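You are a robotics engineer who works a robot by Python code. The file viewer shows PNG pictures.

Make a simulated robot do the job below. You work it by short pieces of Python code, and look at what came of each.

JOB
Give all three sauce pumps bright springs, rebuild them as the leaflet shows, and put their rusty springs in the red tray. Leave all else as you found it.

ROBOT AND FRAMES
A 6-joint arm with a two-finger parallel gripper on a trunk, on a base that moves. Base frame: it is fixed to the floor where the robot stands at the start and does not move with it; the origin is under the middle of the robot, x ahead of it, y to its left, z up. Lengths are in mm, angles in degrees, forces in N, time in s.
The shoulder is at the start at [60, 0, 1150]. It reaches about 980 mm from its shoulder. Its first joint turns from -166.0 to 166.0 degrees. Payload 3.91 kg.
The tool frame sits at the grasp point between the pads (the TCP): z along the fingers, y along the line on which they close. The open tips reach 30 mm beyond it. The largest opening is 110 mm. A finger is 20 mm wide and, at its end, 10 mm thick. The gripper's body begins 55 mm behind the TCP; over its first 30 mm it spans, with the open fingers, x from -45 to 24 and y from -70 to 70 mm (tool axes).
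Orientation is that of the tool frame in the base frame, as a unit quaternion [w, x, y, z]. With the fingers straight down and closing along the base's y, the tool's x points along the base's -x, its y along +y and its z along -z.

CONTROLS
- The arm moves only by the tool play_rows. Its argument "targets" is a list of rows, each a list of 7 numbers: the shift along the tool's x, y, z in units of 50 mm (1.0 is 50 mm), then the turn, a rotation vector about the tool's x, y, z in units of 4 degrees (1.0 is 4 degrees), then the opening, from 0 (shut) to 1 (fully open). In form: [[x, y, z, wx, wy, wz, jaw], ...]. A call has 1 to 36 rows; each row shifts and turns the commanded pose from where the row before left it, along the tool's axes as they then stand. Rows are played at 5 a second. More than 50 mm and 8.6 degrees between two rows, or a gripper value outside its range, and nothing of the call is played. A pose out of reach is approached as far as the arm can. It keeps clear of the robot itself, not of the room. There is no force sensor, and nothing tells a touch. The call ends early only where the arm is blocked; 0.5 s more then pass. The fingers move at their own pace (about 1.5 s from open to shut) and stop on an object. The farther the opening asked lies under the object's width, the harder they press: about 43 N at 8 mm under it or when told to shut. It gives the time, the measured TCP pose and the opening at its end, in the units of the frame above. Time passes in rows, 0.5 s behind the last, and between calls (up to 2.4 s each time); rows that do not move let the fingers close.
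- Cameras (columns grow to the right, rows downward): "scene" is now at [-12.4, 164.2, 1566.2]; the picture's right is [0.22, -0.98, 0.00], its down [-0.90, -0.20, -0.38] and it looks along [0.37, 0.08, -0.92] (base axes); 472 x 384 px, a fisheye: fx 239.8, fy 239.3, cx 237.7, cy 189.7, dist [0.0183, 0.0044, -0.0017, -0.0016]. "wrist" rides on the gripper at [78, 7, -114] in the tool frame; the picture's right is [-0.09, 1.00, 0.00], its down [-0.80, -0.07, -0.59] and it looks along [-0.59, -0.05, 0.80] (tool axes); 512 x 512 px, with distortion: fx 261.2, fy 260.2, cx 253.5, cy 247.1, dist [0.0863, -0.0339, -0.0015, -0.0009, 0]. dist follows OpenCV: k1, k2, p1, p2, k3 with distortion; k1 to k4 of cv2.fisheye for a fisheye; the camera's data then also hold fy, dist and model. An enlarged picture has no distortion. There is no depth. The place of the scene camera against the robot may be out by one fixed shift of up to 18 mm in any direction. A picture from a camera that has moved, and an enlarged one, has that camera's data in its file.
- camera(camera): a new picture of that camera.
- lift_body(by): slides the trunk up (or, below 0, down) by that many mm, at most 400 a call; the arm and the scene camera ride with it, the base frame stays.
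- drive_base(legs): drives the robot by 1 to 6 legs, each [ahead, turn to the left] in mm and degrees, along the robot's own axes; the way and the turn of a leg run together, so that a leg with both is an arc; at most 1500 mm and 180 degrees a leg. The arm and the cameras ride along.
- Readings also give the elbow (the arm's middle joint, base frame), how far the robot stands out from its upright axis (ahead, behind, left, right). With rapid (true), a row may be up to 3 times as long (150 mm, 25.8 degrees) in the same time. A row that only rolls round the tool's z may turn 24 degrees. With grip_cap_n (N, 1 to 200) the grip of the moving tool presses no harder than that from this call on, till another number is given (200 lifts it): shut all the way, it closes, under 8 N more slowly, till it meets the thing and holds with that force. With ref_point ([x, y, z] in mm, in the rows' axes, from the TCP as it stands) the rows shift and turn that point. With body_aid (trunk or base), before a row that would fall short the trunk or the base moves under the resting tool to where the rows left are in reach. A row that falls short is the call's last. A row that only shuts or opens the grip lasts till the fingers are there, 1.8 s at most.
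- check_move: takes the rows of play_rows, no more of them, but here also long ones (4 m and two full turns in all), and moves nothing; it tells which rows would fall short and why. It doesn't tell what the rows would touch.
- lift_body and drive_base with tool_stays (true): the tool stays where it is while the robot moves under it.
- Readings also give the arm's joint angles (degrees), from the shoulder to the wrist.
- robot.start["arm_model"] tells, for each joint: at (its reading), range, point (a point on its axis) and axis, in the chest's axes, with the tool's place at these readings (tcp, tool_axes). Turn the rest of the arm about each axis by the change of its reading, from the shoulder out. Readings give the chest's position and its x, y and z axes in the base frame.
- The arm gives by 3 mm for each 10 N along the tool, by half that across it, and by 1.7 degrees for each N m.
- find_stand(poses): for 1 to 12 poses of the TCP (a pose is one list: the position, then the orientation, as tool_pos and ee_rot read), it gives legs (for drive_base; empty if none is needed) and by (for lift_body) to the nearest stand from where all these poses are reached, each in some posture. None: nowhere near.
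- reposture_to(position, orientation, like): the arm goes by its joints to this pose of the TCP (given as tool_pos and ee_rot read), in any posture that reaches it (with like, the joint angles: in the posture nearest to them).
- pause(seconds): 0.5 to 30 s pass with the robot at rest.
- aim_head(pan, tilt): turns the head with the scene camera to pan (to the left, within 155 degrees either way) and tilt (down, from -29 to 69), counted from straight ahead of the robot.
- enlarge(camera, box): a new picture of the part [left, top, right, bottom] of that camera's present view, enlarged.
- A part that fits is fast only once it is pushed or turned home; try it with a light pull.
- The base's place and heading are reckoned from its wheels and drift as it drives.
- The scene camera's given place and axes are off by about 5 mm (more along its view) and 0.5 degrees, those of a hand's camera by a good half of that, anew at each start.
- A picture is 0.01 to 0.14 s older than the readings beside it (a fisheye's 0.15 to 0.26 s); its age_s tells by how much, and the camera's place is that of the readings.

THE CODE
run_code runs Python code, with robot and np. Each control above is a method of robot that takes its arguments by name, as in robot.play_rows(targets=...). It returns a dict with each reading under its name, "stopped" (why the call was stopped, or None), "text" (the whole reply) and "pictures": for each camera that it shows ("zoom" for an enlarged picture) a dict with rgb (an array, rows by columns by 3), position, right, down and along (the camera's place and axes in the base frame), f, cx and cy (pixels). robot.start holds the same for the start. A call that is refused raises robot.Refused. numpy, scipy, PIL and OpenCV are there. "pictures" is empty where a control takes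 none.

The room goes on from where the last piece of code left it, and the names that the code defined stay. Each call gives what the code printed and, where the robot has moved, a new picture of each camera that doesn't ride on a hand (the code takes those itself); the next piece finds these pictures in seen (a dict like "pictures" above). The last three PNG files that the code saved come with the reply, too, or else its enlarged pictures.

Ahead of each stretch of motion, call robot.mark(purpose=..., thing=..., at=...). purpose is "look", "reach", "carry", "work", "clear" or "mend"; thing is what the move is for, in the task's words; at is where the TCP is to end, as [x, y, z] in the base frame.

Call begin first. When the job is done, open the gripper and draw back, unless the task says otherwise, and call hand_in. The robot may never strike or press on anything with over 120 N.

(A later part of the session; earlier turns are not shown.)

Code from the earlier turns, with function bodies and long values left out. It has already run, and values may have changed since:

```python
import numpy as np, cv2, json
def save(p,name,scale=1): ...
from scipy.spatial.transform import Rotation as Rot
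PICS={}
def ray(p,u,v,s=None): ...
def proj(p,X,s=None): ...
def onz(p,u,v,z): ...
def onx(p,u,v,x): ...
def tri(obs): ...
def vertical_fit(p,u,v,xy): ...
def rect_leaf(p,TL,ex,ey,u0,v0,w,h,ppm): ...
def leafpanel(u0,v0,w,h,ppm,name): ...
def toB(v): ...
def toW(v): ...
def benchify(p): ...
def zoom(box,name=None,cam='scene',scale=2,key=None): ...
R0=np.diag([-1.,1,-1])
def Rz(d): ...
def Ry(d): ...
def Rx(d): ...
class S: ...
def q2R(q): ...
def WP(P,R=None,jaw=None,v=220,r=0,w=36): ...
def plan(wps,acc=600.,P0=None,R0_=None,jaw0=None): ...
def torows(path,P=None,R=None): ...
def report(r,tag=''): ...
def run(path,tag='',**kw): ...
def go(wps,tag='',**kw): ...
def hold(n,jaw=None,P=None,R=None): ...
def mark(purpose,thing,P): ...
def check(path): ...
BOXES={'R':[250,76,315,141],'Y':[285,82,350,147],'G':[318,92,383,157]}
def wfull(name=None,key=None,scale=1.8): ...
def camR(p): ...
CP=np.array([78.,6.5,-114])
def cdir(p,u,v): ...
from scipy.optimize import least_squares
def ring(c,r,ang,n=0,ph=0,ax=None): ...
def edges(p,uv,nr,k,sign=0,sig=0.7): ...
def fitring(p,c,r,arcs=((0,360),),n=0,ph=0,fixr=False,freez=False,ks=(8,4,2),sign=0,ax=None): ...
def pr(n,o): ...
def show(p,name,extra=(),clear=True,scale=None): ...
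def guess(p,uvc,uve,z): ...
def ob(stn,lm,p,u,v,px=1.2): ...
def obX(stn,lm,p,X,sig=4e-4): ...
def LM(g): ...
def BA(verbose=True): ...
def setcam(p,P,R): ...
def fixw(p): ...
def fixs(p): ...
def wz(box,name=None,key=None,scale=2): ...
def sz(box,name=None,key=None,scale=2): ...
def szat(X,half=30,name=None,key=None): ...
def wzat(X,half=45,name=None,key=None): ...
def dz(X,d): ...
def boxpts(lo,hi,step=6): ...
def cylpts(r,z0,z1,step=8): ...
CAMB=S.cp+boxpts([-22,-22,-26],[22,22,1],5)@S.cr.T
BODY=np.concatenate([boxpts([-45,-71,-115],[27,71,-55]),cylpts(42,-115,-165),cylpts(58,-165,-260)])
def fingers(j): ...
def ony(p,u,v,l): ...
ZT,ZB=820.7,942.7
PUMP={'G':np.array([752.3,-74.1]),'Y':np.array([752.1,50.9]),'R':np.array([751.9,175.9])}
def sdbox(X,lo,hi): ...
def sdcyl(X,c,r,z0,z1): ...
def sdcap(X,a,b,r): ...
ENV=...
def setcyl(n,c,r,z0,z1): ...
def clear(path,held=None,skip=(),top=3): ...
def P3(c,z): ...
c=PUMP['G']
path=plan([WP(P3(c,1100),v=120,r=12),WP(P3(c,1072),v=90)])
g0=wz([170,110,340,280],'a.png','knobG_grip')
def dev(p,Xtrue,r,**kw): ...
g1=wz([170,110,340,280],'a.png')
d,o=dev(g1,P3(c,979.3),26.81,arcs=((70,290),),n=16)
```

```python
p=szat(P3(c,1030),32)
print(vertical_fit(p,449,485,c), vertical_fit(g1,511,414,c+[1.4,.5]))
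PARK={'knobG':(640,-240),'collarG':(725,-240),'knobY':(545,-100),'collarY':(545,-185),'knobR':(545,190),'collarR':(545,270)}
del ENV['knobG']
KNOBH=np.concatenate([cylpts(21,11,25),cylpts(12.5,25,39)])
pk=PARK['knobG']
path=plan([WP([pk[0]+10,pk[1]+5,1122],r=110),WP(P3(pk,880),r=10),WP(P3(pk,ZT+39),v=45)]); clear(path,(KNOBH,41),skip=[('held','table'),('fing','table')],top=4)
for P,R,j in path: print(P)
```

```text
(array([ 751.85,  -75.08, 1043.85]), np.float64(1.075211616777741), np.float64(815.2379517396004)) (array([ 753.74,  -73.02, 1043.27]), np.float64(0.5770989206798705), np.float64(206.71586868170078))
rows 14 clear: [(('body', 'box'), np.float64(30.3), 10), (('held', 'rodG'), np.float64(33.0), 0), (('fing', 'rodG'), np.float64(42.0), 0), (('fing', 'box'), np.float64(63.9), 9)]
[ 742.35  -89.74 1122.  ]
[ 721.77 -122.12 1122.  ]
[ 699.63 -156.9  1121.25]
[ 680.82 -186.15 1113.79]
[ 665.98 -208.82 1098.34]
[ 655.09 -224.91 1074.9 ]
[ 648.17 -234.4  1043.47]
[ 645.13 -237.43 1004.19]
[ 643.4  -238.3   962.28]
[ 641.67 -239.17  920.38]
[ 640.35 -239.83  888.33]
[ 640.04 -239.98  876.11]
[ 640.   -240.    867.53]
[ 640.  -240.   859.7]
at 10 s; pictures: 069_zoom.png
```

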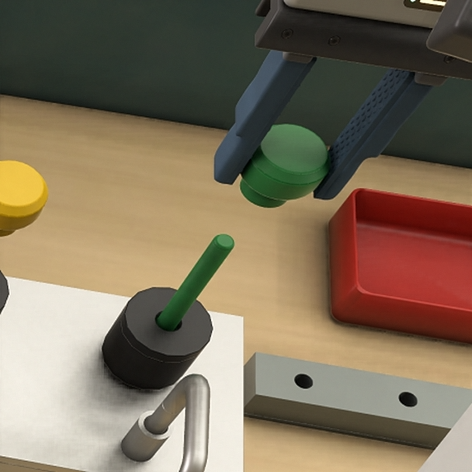

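```python
def fitzr(p,c,z,r,arcs,ks=(6,3,2),n=0,ph=0,fixr=False,sign=0):
    ang=np.concatenate([np.arange(a0,a1,2.) for a0,a1 in arcs]); x=np.array([z,r],float)
    f=lambda x,a: proj(p,ring(P3(c,x[0]),r if fixr else x[1],a,n,ph),1)
    for k in ks:
        uv=f(x,ang); t=f(x,ang+.05)-f(x,ang-.05); nr=np.stack([t[:,1],-t[:,0]],1); nr/=np.linalg.norm(nr,axis=1)[:,None]
        nr*=np.sign(((uv-proj(p,P3(c,x[0]),1))*nr).sum(1))[:,None]
        E,ok=edges(p,uv,nr,k,sign)
        s=least_squares(lambda y:((f(y,ang)-E)*nr).sum(1)[ok],x,loss='cauchy',f_scale=max(.4,k/6)); x=s.x
    p.setdefault('draw',[]).append(f(x,ang)); return x,np.median(abs(s.fun)),ok.mean()
o=fitring(p,P3(c,1111.1),16.6); pr('top',o)
print('neck',fitzr(p,o['c'],1083,12.5,((80,240),)))
print('collar bottom',fitzr(p,c,945.5,27,((80,240),),n=16,fixr=True))
setcyl('rodG',c,6.2,960,1043.5)
mark('carry','green knob',P3(pk,ZT+39))
run(path,'parkKnobG')
p=wz([170,110,340,280],'a.png'); print(p['raw'][0]-S.P)
```

```text
top [ 750.23  -75.2  1111.1 ] r=16.67 ph=0.0 med=0.21 ok=0.90
neck (array([1083.92,   12.92]), np.float64(0.21900846529350237), np.float64(1.0))
collar bottom (array([941.7,  27. ]), np.float64(0.7126840806472801), np.float64(0.75))
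parkKnobG t=13.3 cmd=[ 640.  -240.   859.7] err=[ 1.02 -0.    0.3 ] rot=[-0.01  0.11  0.25] grip=40.2 J=[34.6, 45.3, 0.0, 116.5, -0.1, 18.2, -34.5] chestz=1150.3 stopped=None
[-79.44   4.49 113.4 ]
at 13 s; pictures: scene, a.png
```

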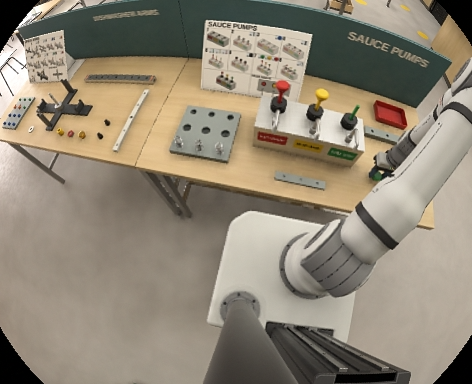

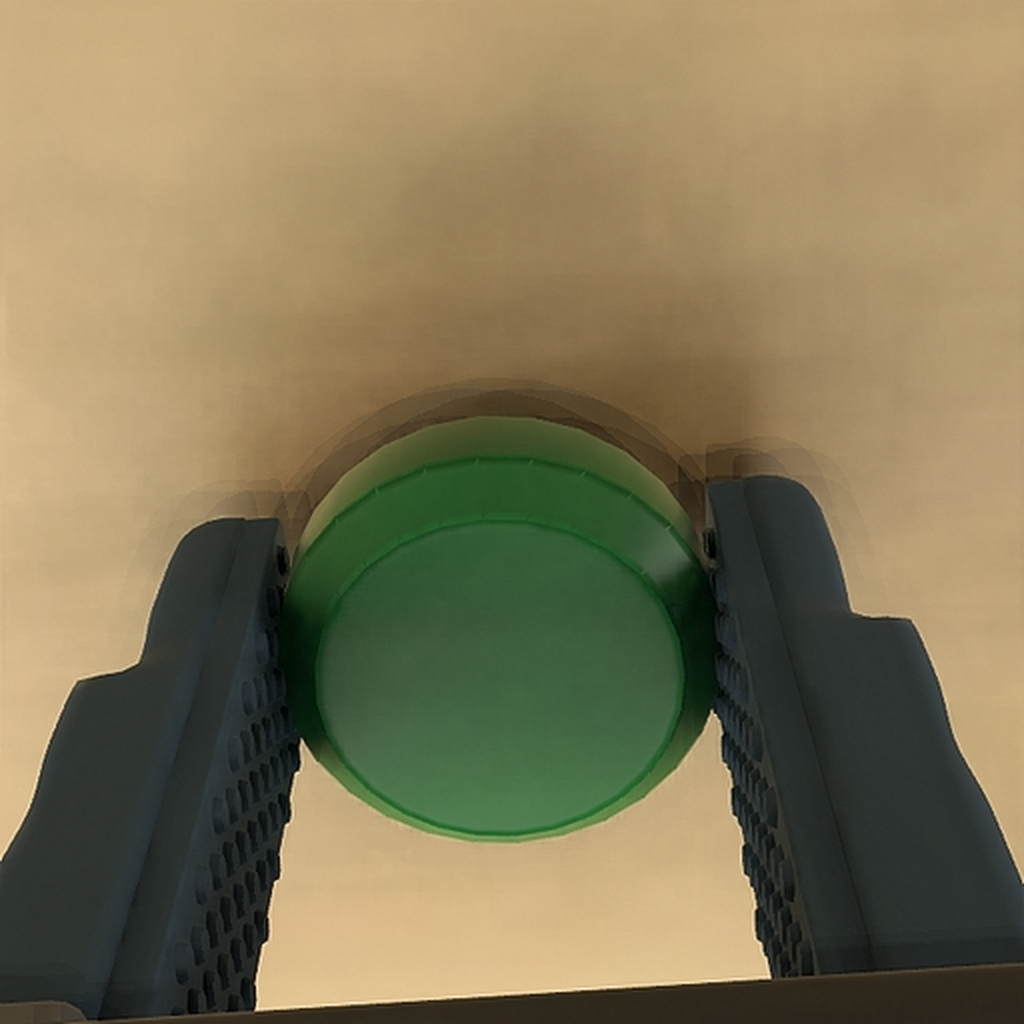

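```python
def setknob(k,c,ztop): ENV['knob'+k]=(lambda X,c=np.array(c),z=ztop: np.minimum(sdcyl(X,c,21,z-14,z),sdcyl(X,c,13,z-27.2,z)))
setknob('G',pk,ZT+27.2)
ZCG=995.5
mark('clear','green knob',S.P)
run(hold(1,72),'release')
p=wz([170,110,340,280]); pr('parked',fitring(p,P3(pk,ZT+27.2),16.6))
path=plan([WP(P3(pk,1100),r=100),WP(P3(c,1100),r=45),WP(P3(c,1025),v=160,r=10),WP(P3(c,ZCG),v=80)]); clear(path,top=6)
for P,R,j in path: print(P)
```

```text
release t=14.3 cmd=[ 640.  -240.   859.7] err=[ 0.01 -1.28  1.4 ] rot=[-0.01  0.11  0.25] grip=72.4 J=[34.6, 45.2, 0.0, 116.6, -0.1, 18.3, -34.4] chestz=1150.2 stopped=None
parked [ 639.36 -240.05  847.9 ] r=16.68 ph=0.0 med=0.71 ok=0.72
rows 16 clear: [(('body', 'rodG'), np.float64(7.0), 15), (('fing', 'collarG'), np.float64(9.1), 14), (('fing', 'barrelG'), np.float64(15.1), 15), (('fing', 'knobG'), np.float64(15.1), 0), (('fing', 'table'), np.float64(18.3), 0), (('fing', 'box'), np.float64(22.8), 15)]
[ 640.   -240.    878.26]
[ 640.   -240.    916.66]
[ 640.   -240.    958.64]
[ 640.   -240.   1000.62]
[ 642.54 -236.24 1038.06]
[ 650.03 -225.19 1066.7 ]
[ 662.45 -206.84 1086.52]
[ 679.81 -181.19 1097.53]
[ 701.95 -148.48 1100.  ]
[ 725.49 -113.71 1100.  ]
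[ 744.93  -84.99 1093.76]
[ 751.63  -75.09 1074.69]
[ 752.3   -74.1  1045.36]
[ 752.3   -74.1  1022.51]
[ 752.3   -74.1  1007.24]
[752.3 -74.1 995.5]
at 14 s; pictures: scene, 074_zoom.png
```

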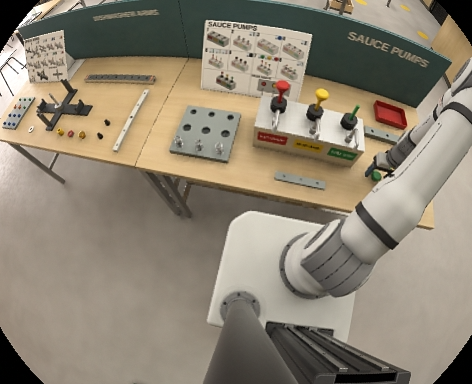

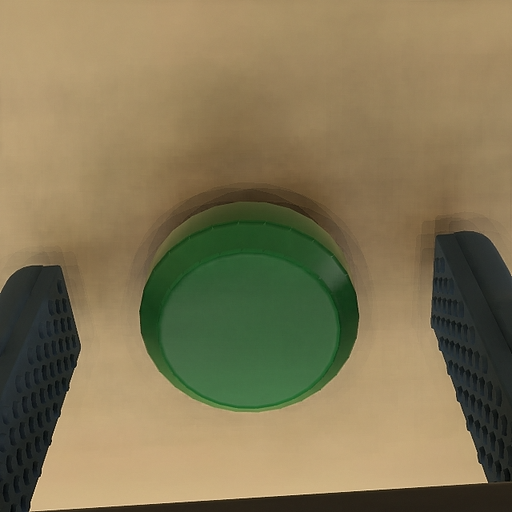

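```python
RC=Rz(-11.25)@R0
path=plan([WP(P3(pk,1100),r=100),WP(P3(c,1100),RC,r=45),WP(P3(c,1025),v=160,r=10),WP(P3(c,ZCG),v=80)]); clear(path,top=4)
mark('reach','collar of the relish pump',P3(c,ZCG))
run(path+hold(1,0,*path[-1][:2]),'gripColG')
WB=[150,90,360,300]
p0=wz(WB,'a.png','colG_grip'); print(p0['raw'][0]-S.P)
d,o=dev(p0,P3(c,979.3),26.81,arcs=((100,240),),n=16); print(d); pr('',o)
mark('work','collar of the relish pump',P3(c,ZCG+12))
go([WP(P3(c,ZCG+12),v=15)],'pull')
p1=wz(WB,'b.png'); print(p1['raw'][0]-S.P)
szat(P3(c,990),30,'c.png')
```

```text
rows 16 clear: [(('body', 'rodG'), np.float64(7.0), 15), (('fing', 'collarG'), np.float64(9.1), 14), (('fing', 'knobG'), np.float64(15.1), 0), (('fing', 'barrelG'), np.float64(15.1), 15)]
gripColG t=19.0 cmd=[752.3 -74.1 995.5] err=[ 0.35  1.1  -1.4 ] rot=[ 0.23 -0.    0.06] grip=51.9 J=[11.0, 32.2, 0.0, 109.8, 0.3, 38.0, 0.1] chestz=1150.2 stopped=None
[-75.92  21.06 112.7 ]
[-1.58  0.5   2.23]
 [753.88 -74.6  977.07] r=26.81 ph=0.3 med=0.11 ok=0.87
pull t=20.0 cmd=[ 752.3  -74.1 1007.5] err=[  0.45   1.11 -13.1 ] rot=[ 0.24  0.45 -0.28] grip=51.9 J=[11.0, 32.0, 0.0, 109.8, 0.2, 38.5, 0.6] chestz=1149.7 stopped=None
[-74.79  20.94 103.1 ]
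at 20 s; pictures: scene, a.png, b.png, c.png
```

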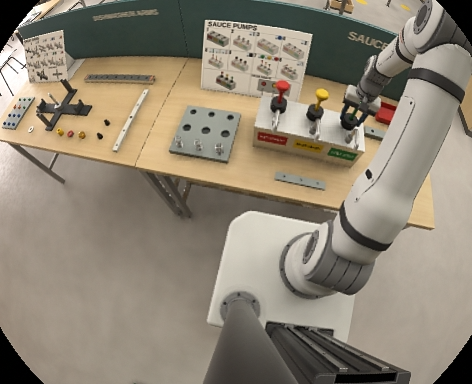

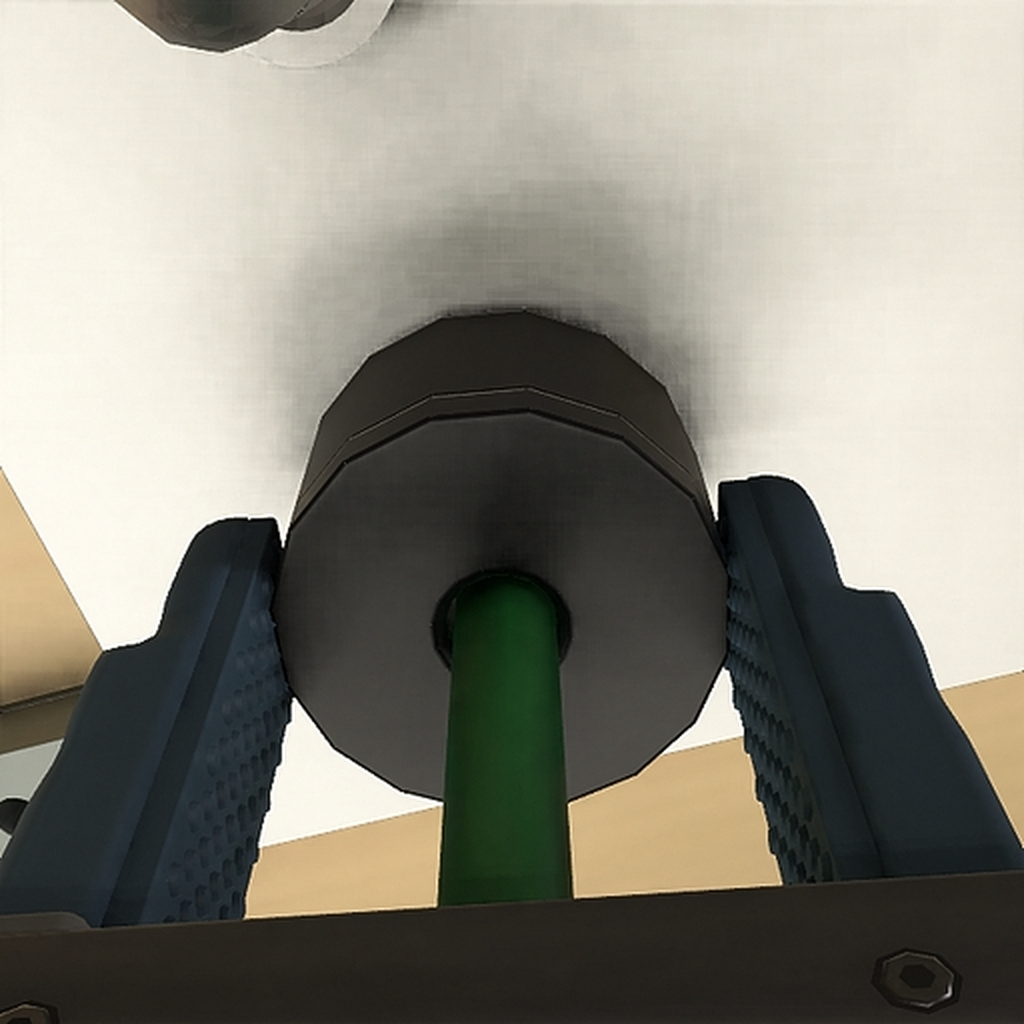

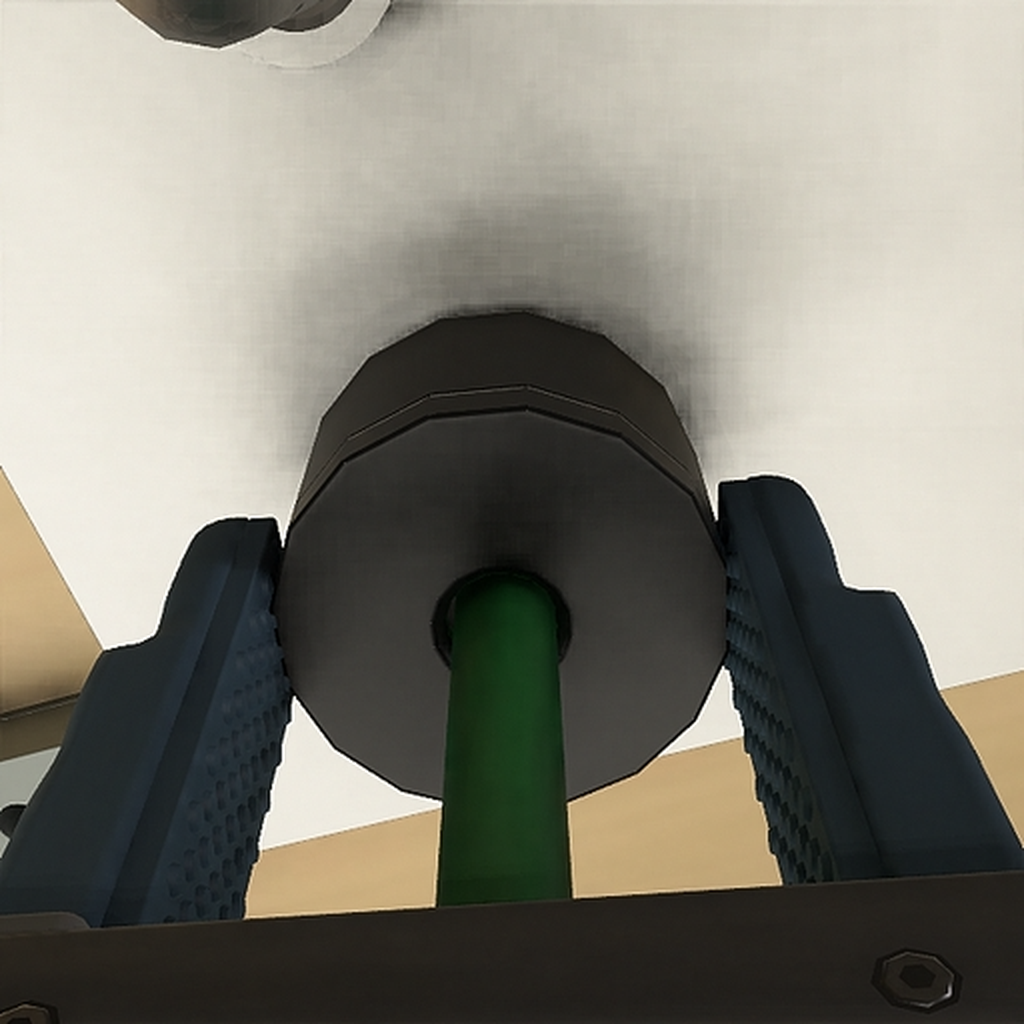

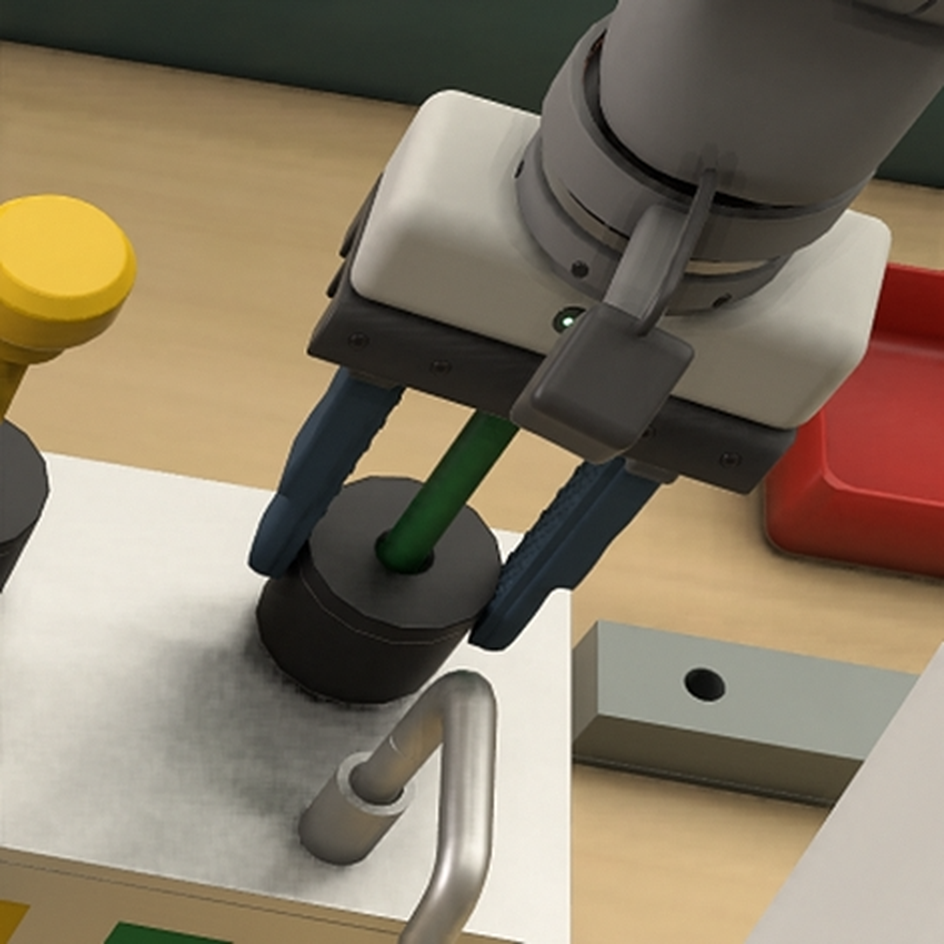

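```python
mark('work','collar of the relish pump',P3(c,ZCG+1))
go([WP(P3(c,ZCG+1),v=40),WP(P3(c,ZCG+1),Rz(30)@RC,w=30)],'turn')
p1=wz(WB,'b.png'); print(p1['raw'][0]-S.P-S.R@CP)
szat(P3(c,990),30,'c.png')
```

```text
turn t=21.9 cmd=[752.3 -74.1 996.5] err=[-0.23 -0.32 -0.7 ] rot=[ 0.22  0.06 -0.03] grip=51.8 J=[11.0, 32.1, 0.0, 109.7, 0.2, 38.4, -29.7] chestz=1150.3 stopped=None
[ 0.52 -1.18  0.6 ]
at 22 s; pictures: scene, b.png, c.png
```

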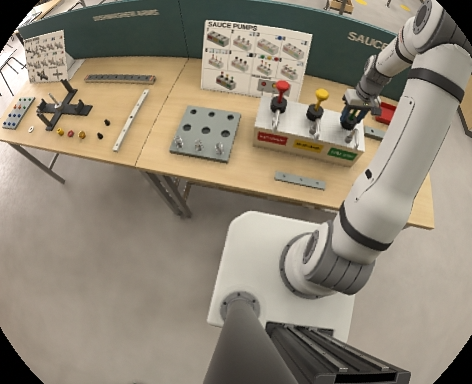

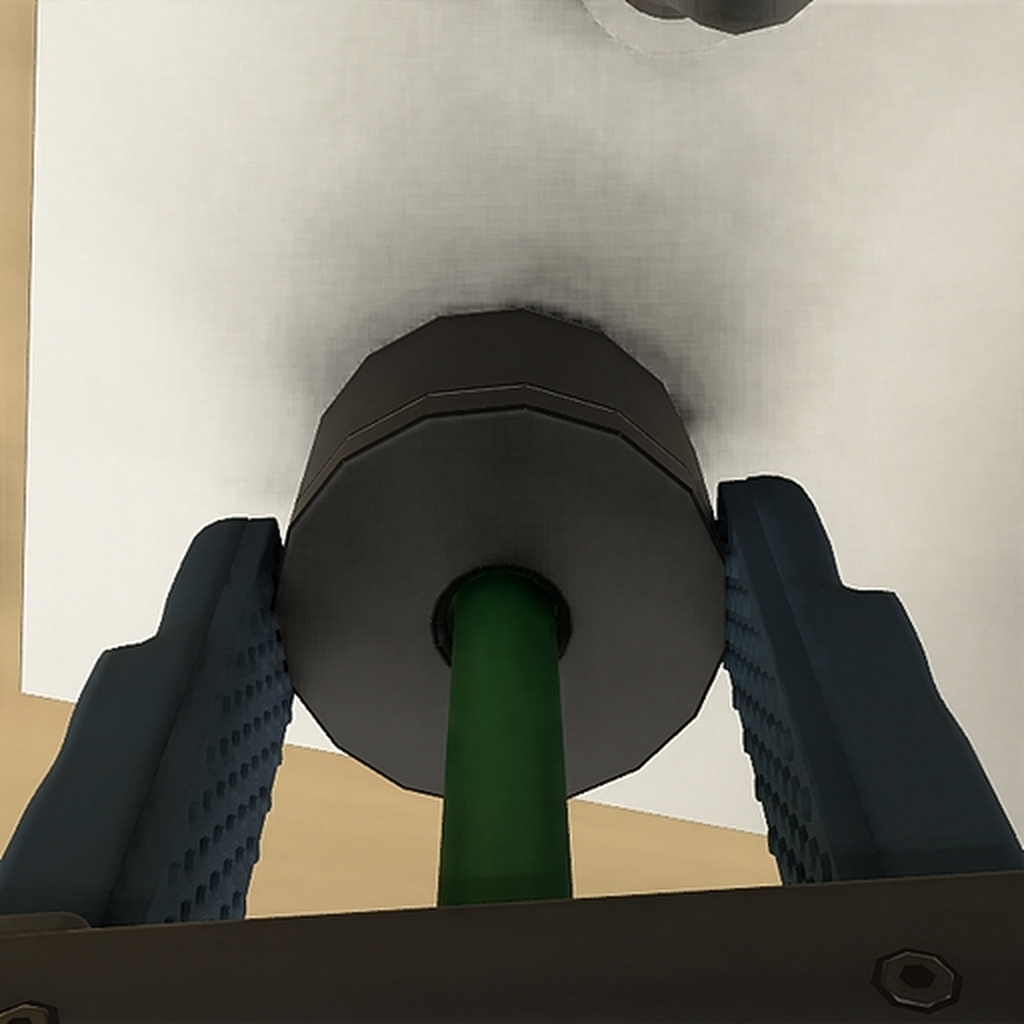

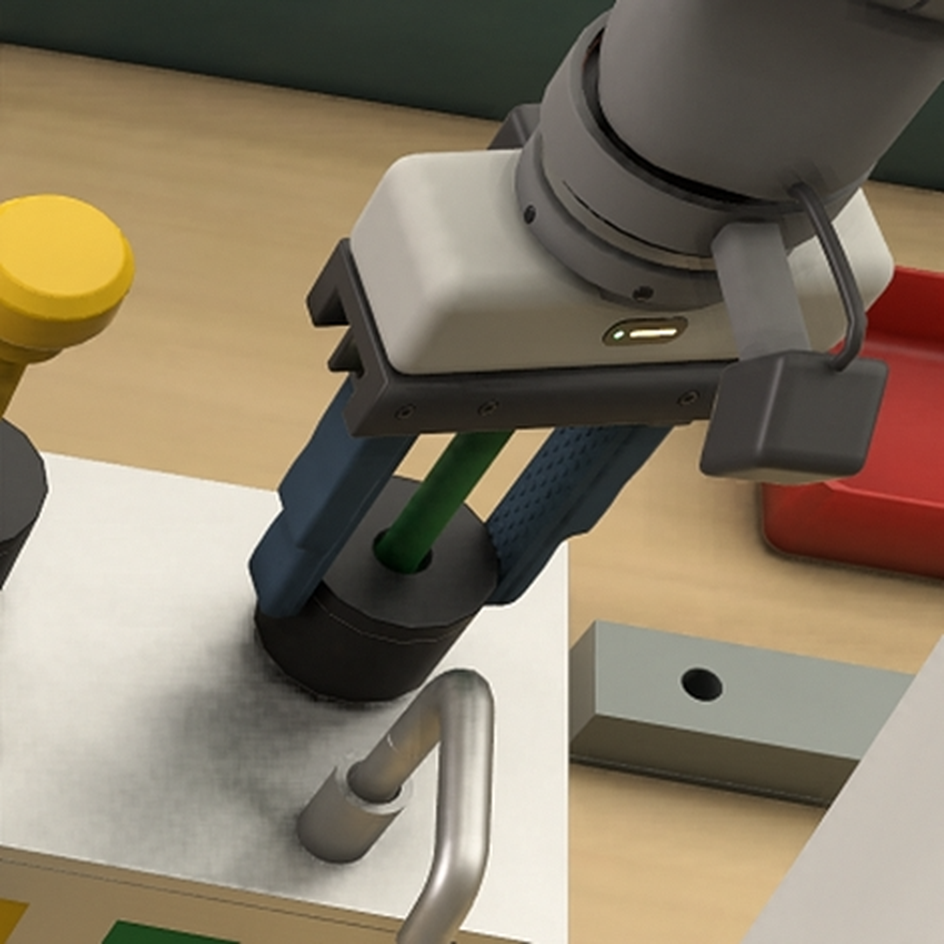

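```python
def camdev():
    p=benchify(robot.camera(camera='wrist')['pictures']['wrist']); return p['position']-S.P-S.R@np.array([78.4,5.8,-113.4])
go([WP(P3(c,ZCG+5),v=15)],'lightpull'); d=camdev(); print(d)
ang=30
while d[2]<-2.0 and ang<120:
    ang+=15
    go([WP(P3(c,ZCG+5),Rz(ang)@RC,w=30)],'turn%d'%ang); d=camdev(); print(ang,d)
p1=wz(WB,'b.png')
szat(P3(c,990),30,'c.png')
```

```text
lightpull t=22.4 cmd=[ 752.3  -74.1 1000.5] err=[-0.13 -0.3  -4.7 ] rot=[ 0.19  0.17 -0.03] grip=51.8 J=[11.0, 32.0, 0.0, 109.8, 0.2, 38.4, -29.7] chestz=1149.6 stopped=None
[ 0.87 -0.35 -2.7 ]
turn45 t=23.5 cmd=[ 752.3  -74.1 1000.5] err=[-0.11 -0.4  -4.6 ] rot=[ 0.02  0.26 -0.18] grip=51.8 J=[11.0, 32.0, 0.0, 109.7, 0.1, 38.4, -44.5] chestz=1149.8 stopped=None
45 [-0.17  0.71 -3.  ]
turn60 t=24.5 cmd=[ 752.3  -74.1 1000.5] err=[ 0.   -0.48 -4.5 ] rot=[-0.01  0.26 -0.29] grip=51.8 J=[10.9, 32.1, 0.0, 109.6, -0.1, 38.5, -59.2] chestz=1149.8 stopped=None
60 [-1.15  1.31 -2.5 ]
turn75 t=25.5 cmd=[ 752.3  -74.1 1000.5] err=[ 0.02 -0.58 -4.4 ] rot=[ 0.18  0.14 -0.04] grip=51.8 J=[11.0, 32.0, 0.0, 109.8, 0.2, 38.4, -74.7] chestz=1149.8 stopped=None
75 [-0.25 -1.43 -2.9 ]
turn90 t=26.5 cmd=[ 752.3  -74.1 1000.5] err=[ 0.12 -0.56 -4.3 ] rot=[ 0.25  0.24 -0.17] grip=51.8 J=[11.0, 32.0, 0.0, 109.7, 0.1, 38.4, -89.6] chestz=1149.8 stopped=None
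90 [-1.68 -1.83 -3.9 ]
turn105 t=27.5 cmd=[ 752.3  -74.1 1000.5] err=[ 0.23 -0.65 -4.2 ] rot=[ 0.05  0.25 -0.3 ] grip=51.8 J=[11.0, 32.1, 0.0, 109.6, 0.1, 38.5, -104.4] chestz=1149.8 stopped=None
105 [-0.82 -0.92 -3.7 ]
turn120 t=28.5 cmd=[ 752.3  -74.1 1000.5] err=[ 2.09 -0.85 -4.  ] rot=[ 0.12  0.2  -0.06] grip=51.8 J=[10.9, 32.1, 0.0, 109.6, -0.1, 38.6, -119.3] chestz=1149.8 stopped=None
120 [ 0.19 -1.59 -3.1 ]
at 28 s; pictures: scene, b.png, c.png
```

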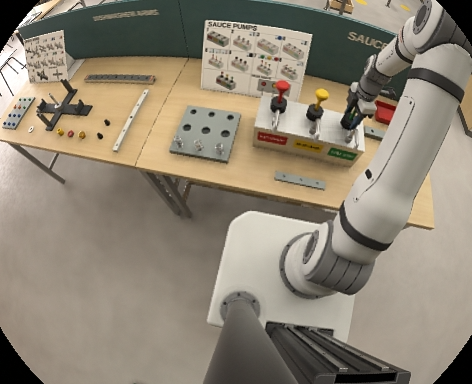

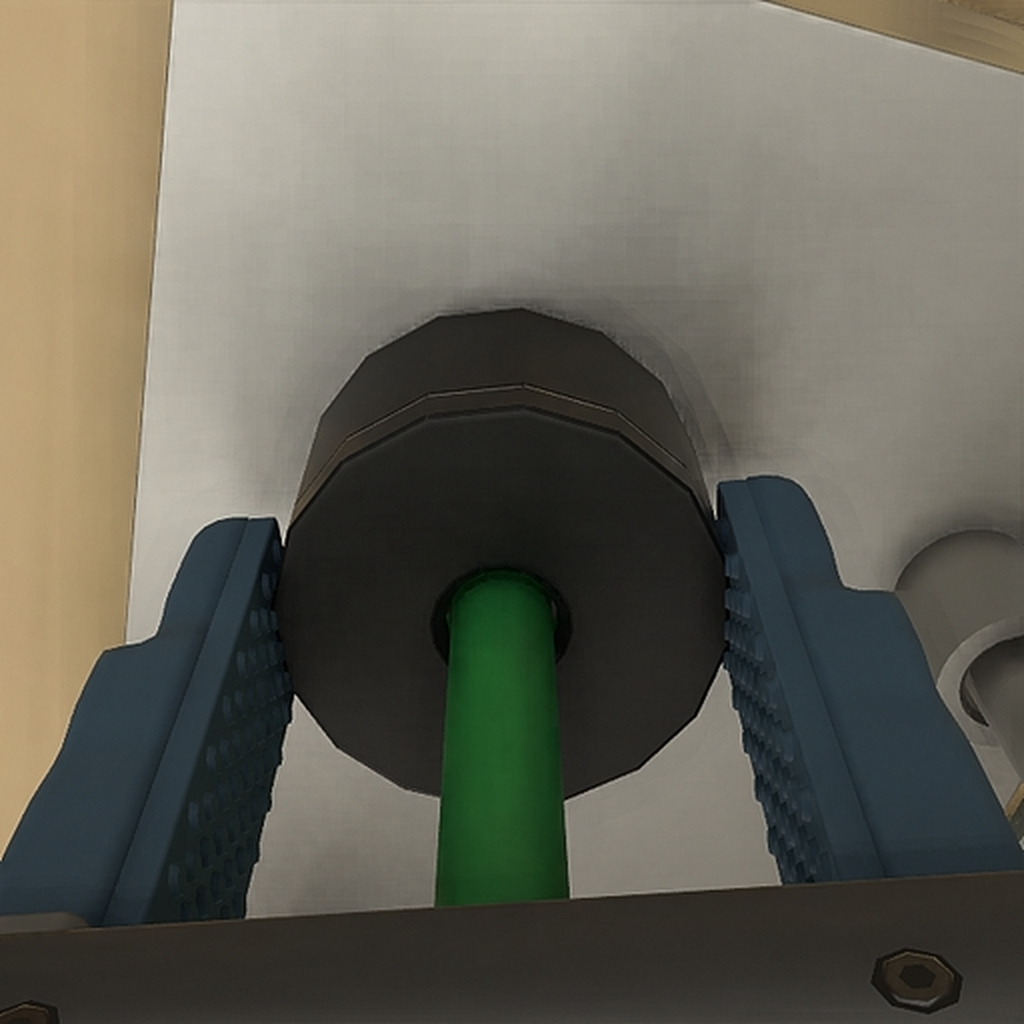

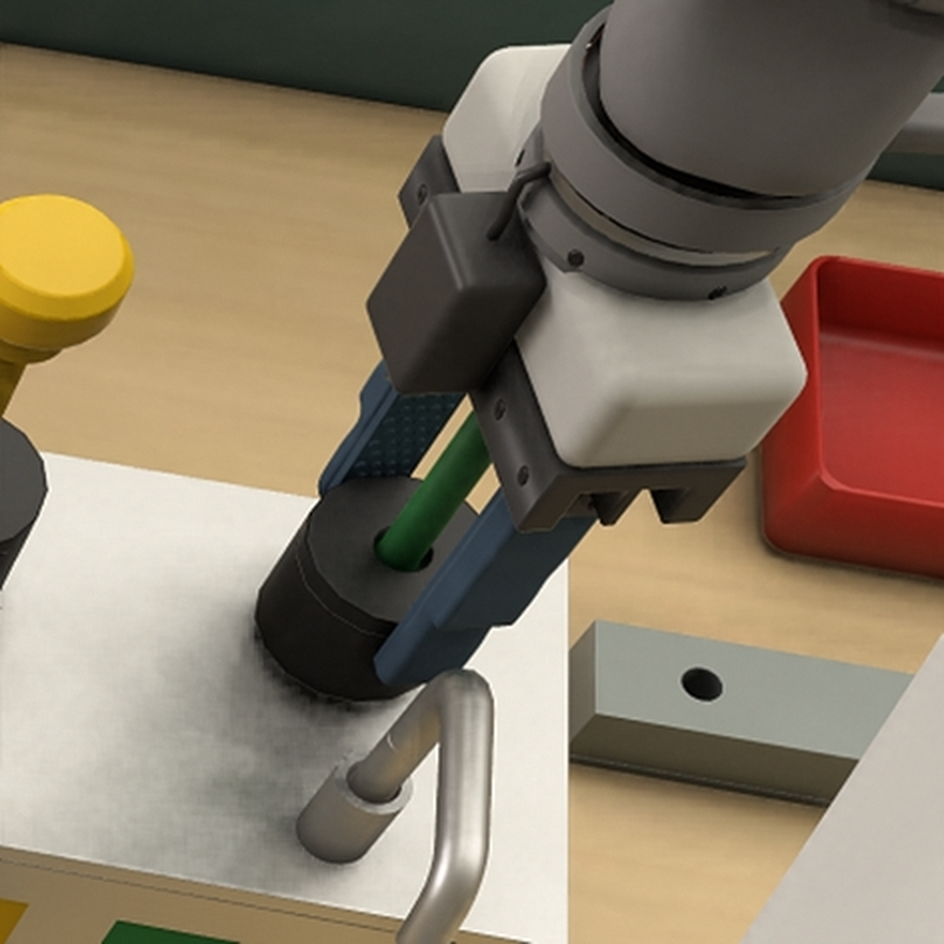

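```python
def roll(deg,step=22,P=None,R=None,jaw=None):
    """pure turn about the vertical (deg>0: anticlockwise from above), eased in and out"""
    P=S.P if P is None else np.array(P,float); R=S.R if R is None else R; jaw=S.jaw if jaw is None else jaw
    n=int(np.ceil(abs(deg)/step+1)); w_=np.ones(n); w_[0]=w_[-1]=0.5
    if n<=2: w_[:]=1
    f=np.cumsum(w_)/w_.sum(); return [(P.copy(),Rz(deg*x)@R,jaw) for x in f]
path=roll(45); check(path)
run(path,'turn165'); print(camdev())
```

```text
4 every row is in reach
turn165 t=29.6 cmd=[ 752.3  -74.1 1000.5] err=[ 2.25 -0.62 -3.7 ] rot=[-0.21  0.15 -0.08] grip=51.8 J=[10.9, 32.0, 0.0, 109.7, -0.2, 38.4, -164.3] chestz=1149.8 stopped=None
[ 0.15 -0.76 -2.5 ]
at 30 s; pictures: scene
```

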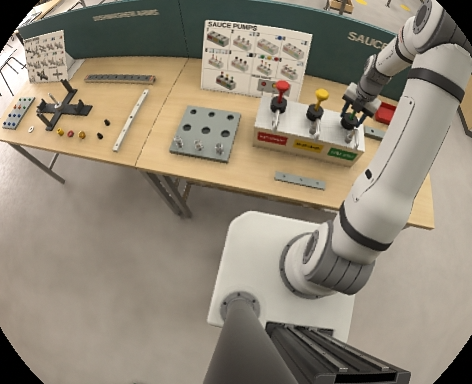

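```python
mark('work','collar of the relish pump',P3(c,ZCG+1.3))
Pn=P3(c,ZCG+1.3)
path=[(Pn,S.R,0)]+hold(1,66,Pn)+roll(-315,P=Pn,jaw=66); path+=hold(1,0,*path[-1][:2]); check(path)
run(path,'regrip'); print(camdev())
ang=165; z0=ZCG+5.5
run([(P3(c,z0),S.R,0)]+roll(45,P=P3(c,z0)),'t'); ang+=45; d=camdev(); e0=S.Pm[2]; print(ang,d)
while ang<480:
    run(roll(45),'t'); ang+=45; d=camdev(); print(ang,d)
    if S.Pm[2]-e0>1.2 and d[2]>-1.2: break
    e0=S.Pm[2]
p1=wz(WB,'b.png')
```

```text
19 every row is in reach
regrip t=34.8 cmd=[752.3 -74.1 996.8] err=[ 0.23 -0.04 -0.4 ] rot=[ 0.08  0.14 -0.15] grip=53.1 J=[11.0, 32.0, 0.0, 109.6, 0.0, 38.5, 150.5] chestz=1150.7 stopped=None
[ 0.54 -2.41  0.8 ]
t t=36.2 cmd=[ 752.3  -74.1 1001. ] err=[ 0.59 -0.38 -4.2 ] rot=[-0.04  0.25 -0.04] grip=53.1 J=[11.0, 31.9, 0.0, 109.8, -0.2, 38.4, 105.6] chestz=1150.2 stopped=None
210 [ 1.17 -1.41 -2.6 ]
t t=37.4 cmd=[ 752.3  -74.1 1001. ] err=[ 1.14 -0.6  -4.5 ] rot=[-0.26  0.02  0.11] grip=53.1 J=[10.9, 31.8, 0.0, 109.8, -0.3, 38.3, 60.7] chestz=1150.1 stopped=None
255 [ 1.37 -2.16 -2.5 ]
t t=38.5 cmd=[ 752.3  -74.1 1001. ] err=[ 1.5  -0.34 -4.2 ] rot=[-0.15 -0.21  0.28] grip=53.1 J=[10.9, 31.7, 0.0, 109.9, -0.2, 38.2, 15.4] chestz=1150.1 stopped=None
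300 [ 0.58 -0.28 -1.9 ]
t t=39.6 cmd=[ 752.3  -74.1 1001. ] err=[ 0.96  1.09 -1.9 ] rot=[-0.06 -0.25  0.32] grip=53.1 J=[10.9, 31.7, 0.0, 109.9, 0.0, 38.0, -29.7] chestz=1150.1 stopped=None
345 [ 1.1  0.7 -1. ]
at 40 s; pictures: scene, b.png
```

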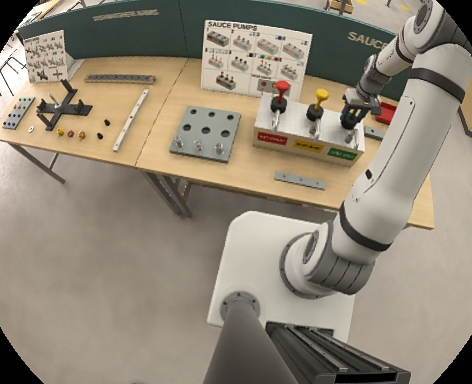

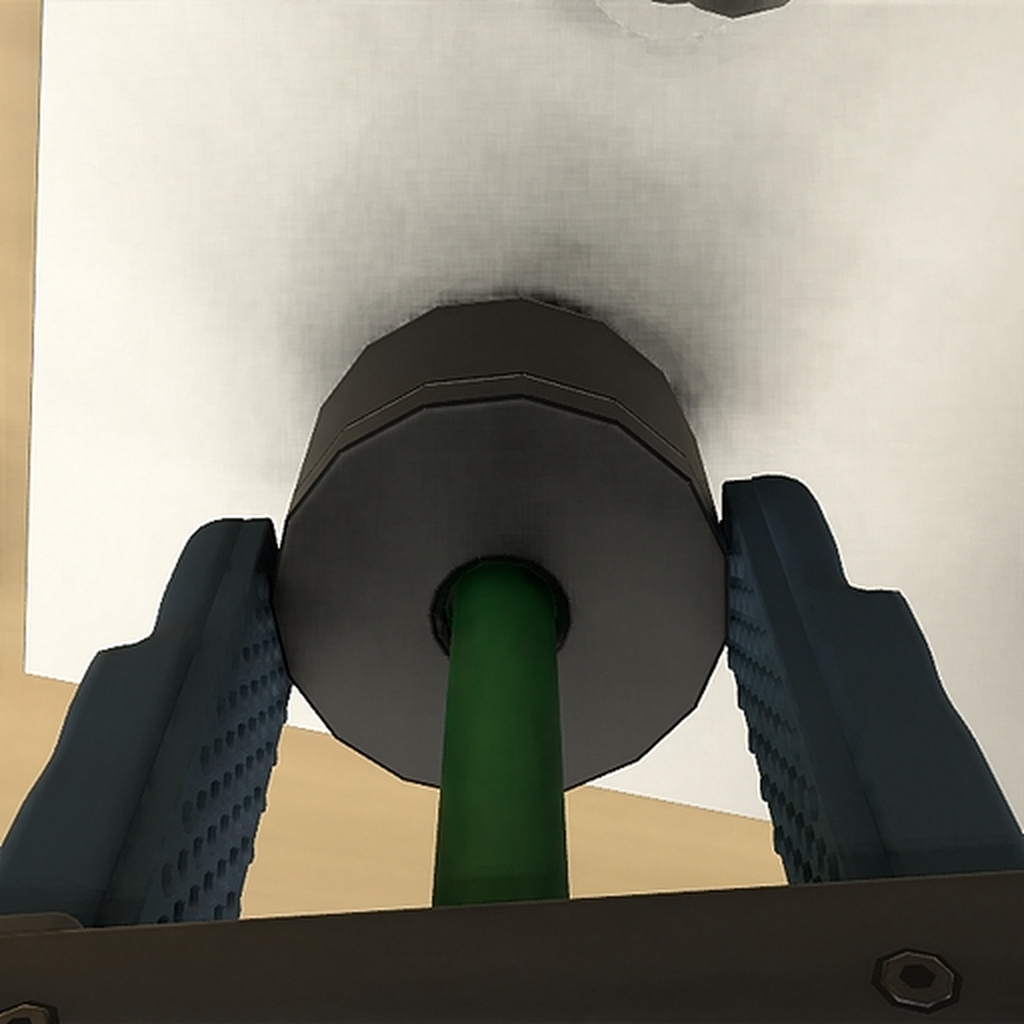

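```python
mark('carry','collar of the relish pump',P3(c,1009))
go([WP(P3(c,1009),v=20)],'lift'); d=camdev(); print(d)
if d[2]>-2.5:
    go([WP(P3(c,1040),v=50)],'lift'); print(camdev())
p1=wz(WB,'b.png')
szat(P3(c,990),30,'c.png','s_barrelG0')
```

```text
lift t=40.3 cmd=[ 752.3  -74.1 1009. ] err=[ 0.96  1.09 -9.8 ] rot=[ 0.06 -0.22  0.32] grip=53.1 J=[10.9, 31.4, 0.0, 110.2, 0.0, 38.0, -29.8] chestz=1149.0 stopped=None
[ 1.23  0.52 -8.9 ]
at 40 s; pictures: scene, b.png, c.png
```

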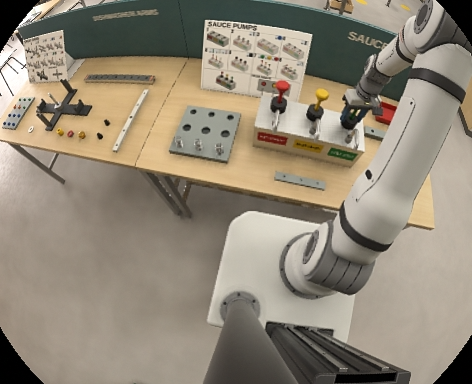

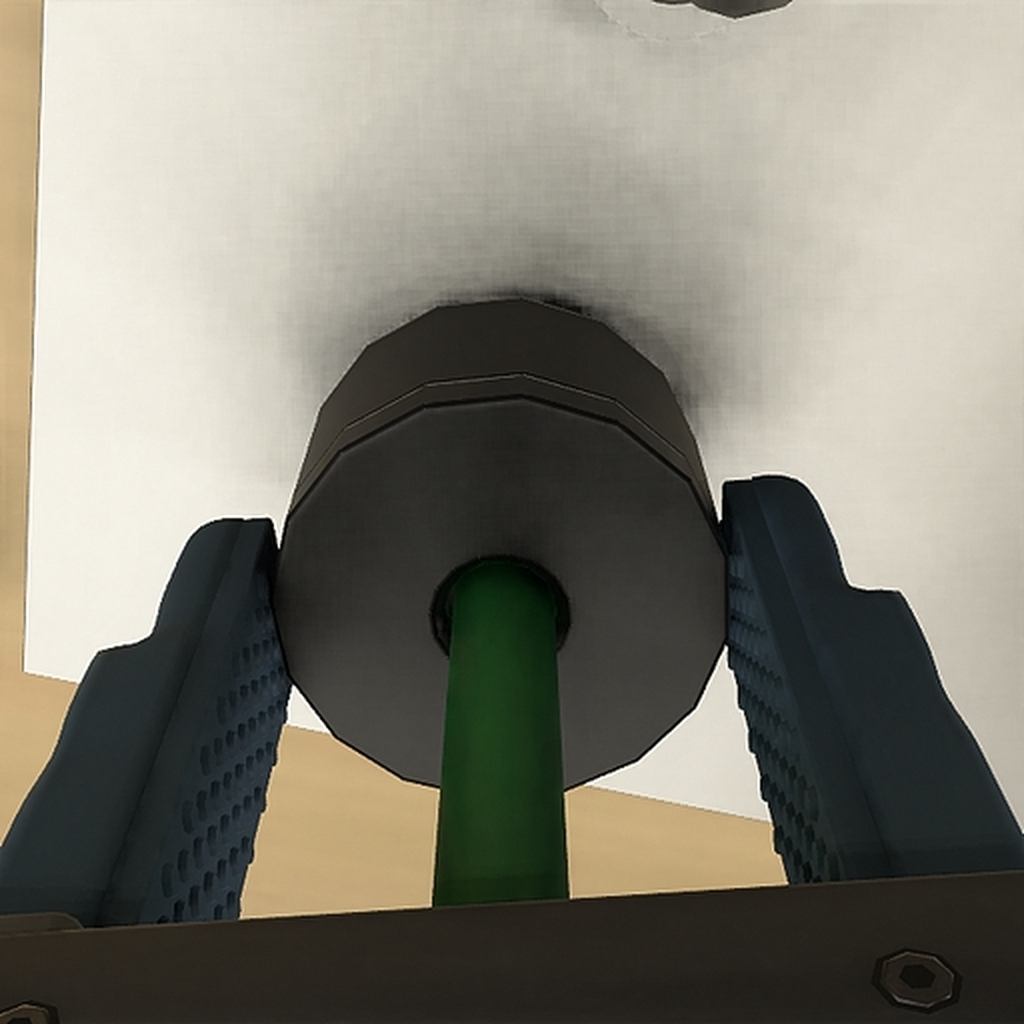

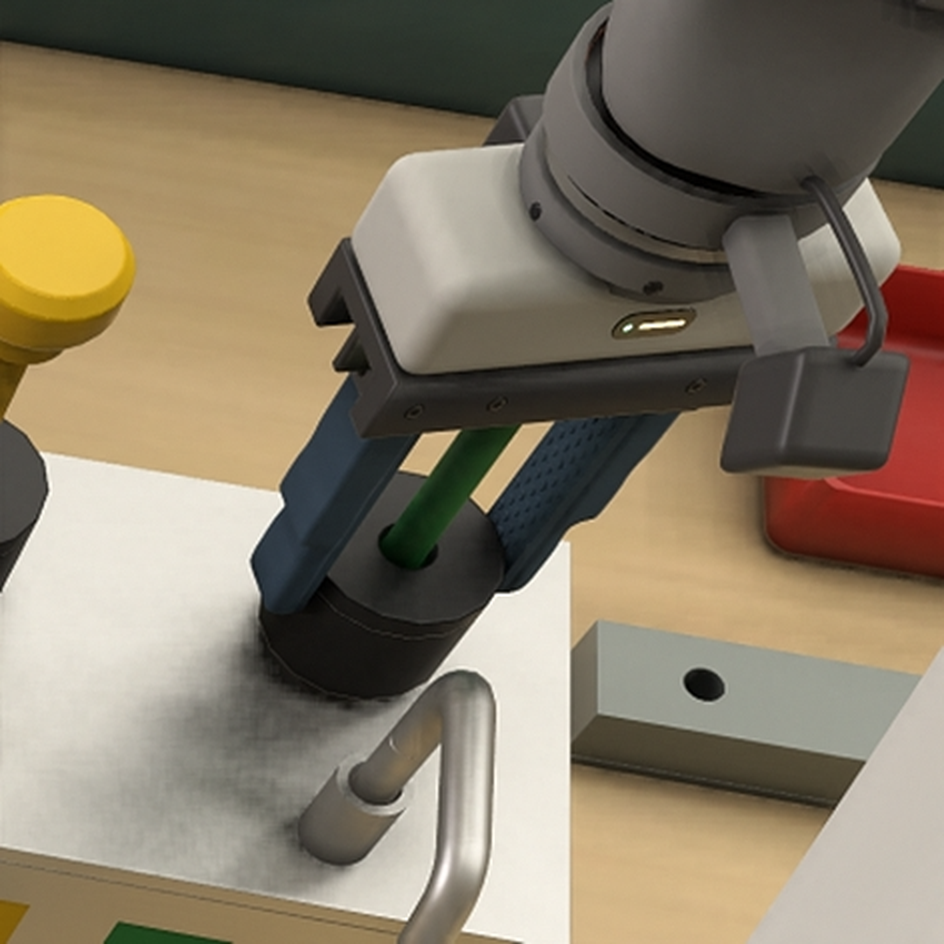

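```python
z0=1005.
mark('work','collar of the relish pump',P3(c,z0))
first=[(P3(c,z0),S.R,0)]
while ang<480:
    run(first+roll(45,P=P3(c,z0)),'t'); first=[]; ang+=45; d=camdev(); print(ang,d)
    if d[2]>-1.8 and S.Pm[2]-z0>-3: break
p1=wz(WB,'b.png')
```

```text
t t=41.7 cmd=[ 752.3  -74.1 1005. ] err=[ 0.62  1.34 -5.5 ] rot=[ 0.14 -0.18  0.22] grip=53.1 J=[10.9, 31.6, 0.0, 109.9, 0.3, 38.3, -74.9] chestz=1149.7 stopped=None
390 [-0.39  0.07 -6.9 ]
t t=42.8 cmd=[ 752.3  -74.1 1005. ] err=[ 1.6   0.89 -6.8 ] rot=[ 0.06  0.1  -0.06] grip=53.1 J=[11.0, 31.6, 0.0, 109.9, 0.3, 38.5, -119.7] chestz=1149.7 stopped=None
435 [-1.94 -0.31 -4.9 ]
t t=43.9 cmd=[ 752.3  -74.1 1005. ] err=[ 1.26  0.53 -6.5 ] rot=[ 0.13  0.1  -0.19] grip=52.7 J=[11.0, 31.6, 0.0, 109.8, 0.2, 38.7, -164.6] chestz=1149.7 stopped=None
480 [-1.6  -1.86 -5.  ]
at 44 s; pictures: scene, b.png
```

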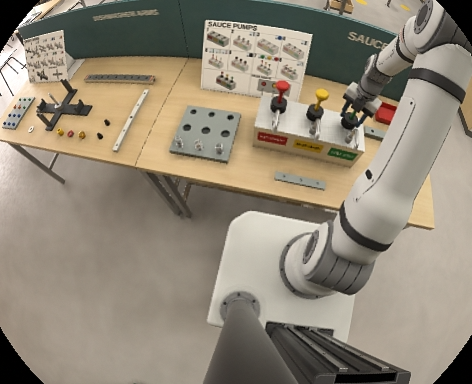

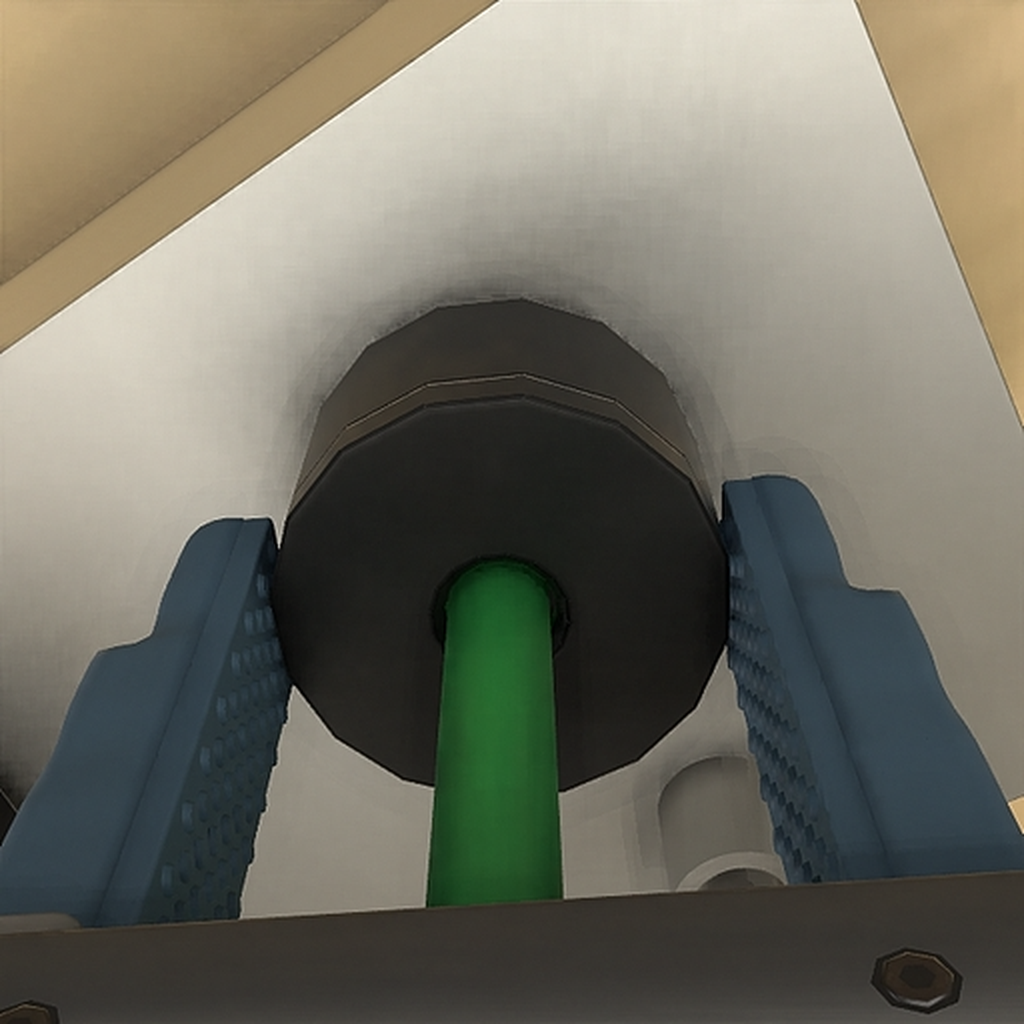

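```python
p=sz(BOXES['G'],None); ref=PICS['refG']
def shift(p,ref,boxes):
    out=[]
    for x0,y0,x1,y1 in boxes:
        a_=cv2.cvtColor(ref['rgb'],cv2.COLOR_RGB2GRAY).astype(np.float32); b_=cv2.cvtColor(p['rgb'],cv2.COLOR_RGB2GRAY).astype(np.float32)
        m=cv2.matchTemplate(b_[y0-6:y1+6,x0-6:x1+6],a_[y0:y1,x0:x1],cv2.TM_CCOEFF_NORMED); m=cv2.resize(m,None,fx=10,fy=10,interpolation=cv2.INTER_CUBIC)
        j,i=np.unravel_index(m.argmax(),m.shape); out.append(((i+.5)/10-.5-6,(j+.5)/10-.5-6,m.max()))
    return np.array(out)
sh=shift(p,ref,[(335,265,380,305),(60,385,130,460),(160,320,215,375)]); print(sh)
p['cx']+=np.median(sh[:,0]); p['cy']+=np.median(sh[:,1])
for q in (ref,p):
    print('bottom',fitzr(q,c,946 if q is ref else 949,26.9,((110,200),),n=16,ph=0 if q is ref else 480%22.5,fixr=True,sign=1,ks=(6,3)),'hole',fitzr(q,c,979.3 if q is ref else 982,8.3,((90,230),),fixr=True,sign=1,ks=(3,2)))
show(p,'a.png'); show(ref,'b.png')
```

```text
[[1.45 0.95 1.  ]
 [0.65 1.85 1.  ]
 [0.85 2.05 0.92]]
bottom (array([943.48,  26.9 ]), np.float64(0.6336641922717257), np.float64(1.0)) hole (array([979.09,   8.3 ]), np.float64(0.22870730647662726), np.float64(1.0))
bottom (array([950.18,  26.9 ]), np.float64(0.2280472547997277), np.float64(0.9333333333333333)) hole (array([982.47,   8.3 ]), np.float64(0.2448024736492349), np.float64(1.0))
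at 44 s; pictures: a.png, b.png
```

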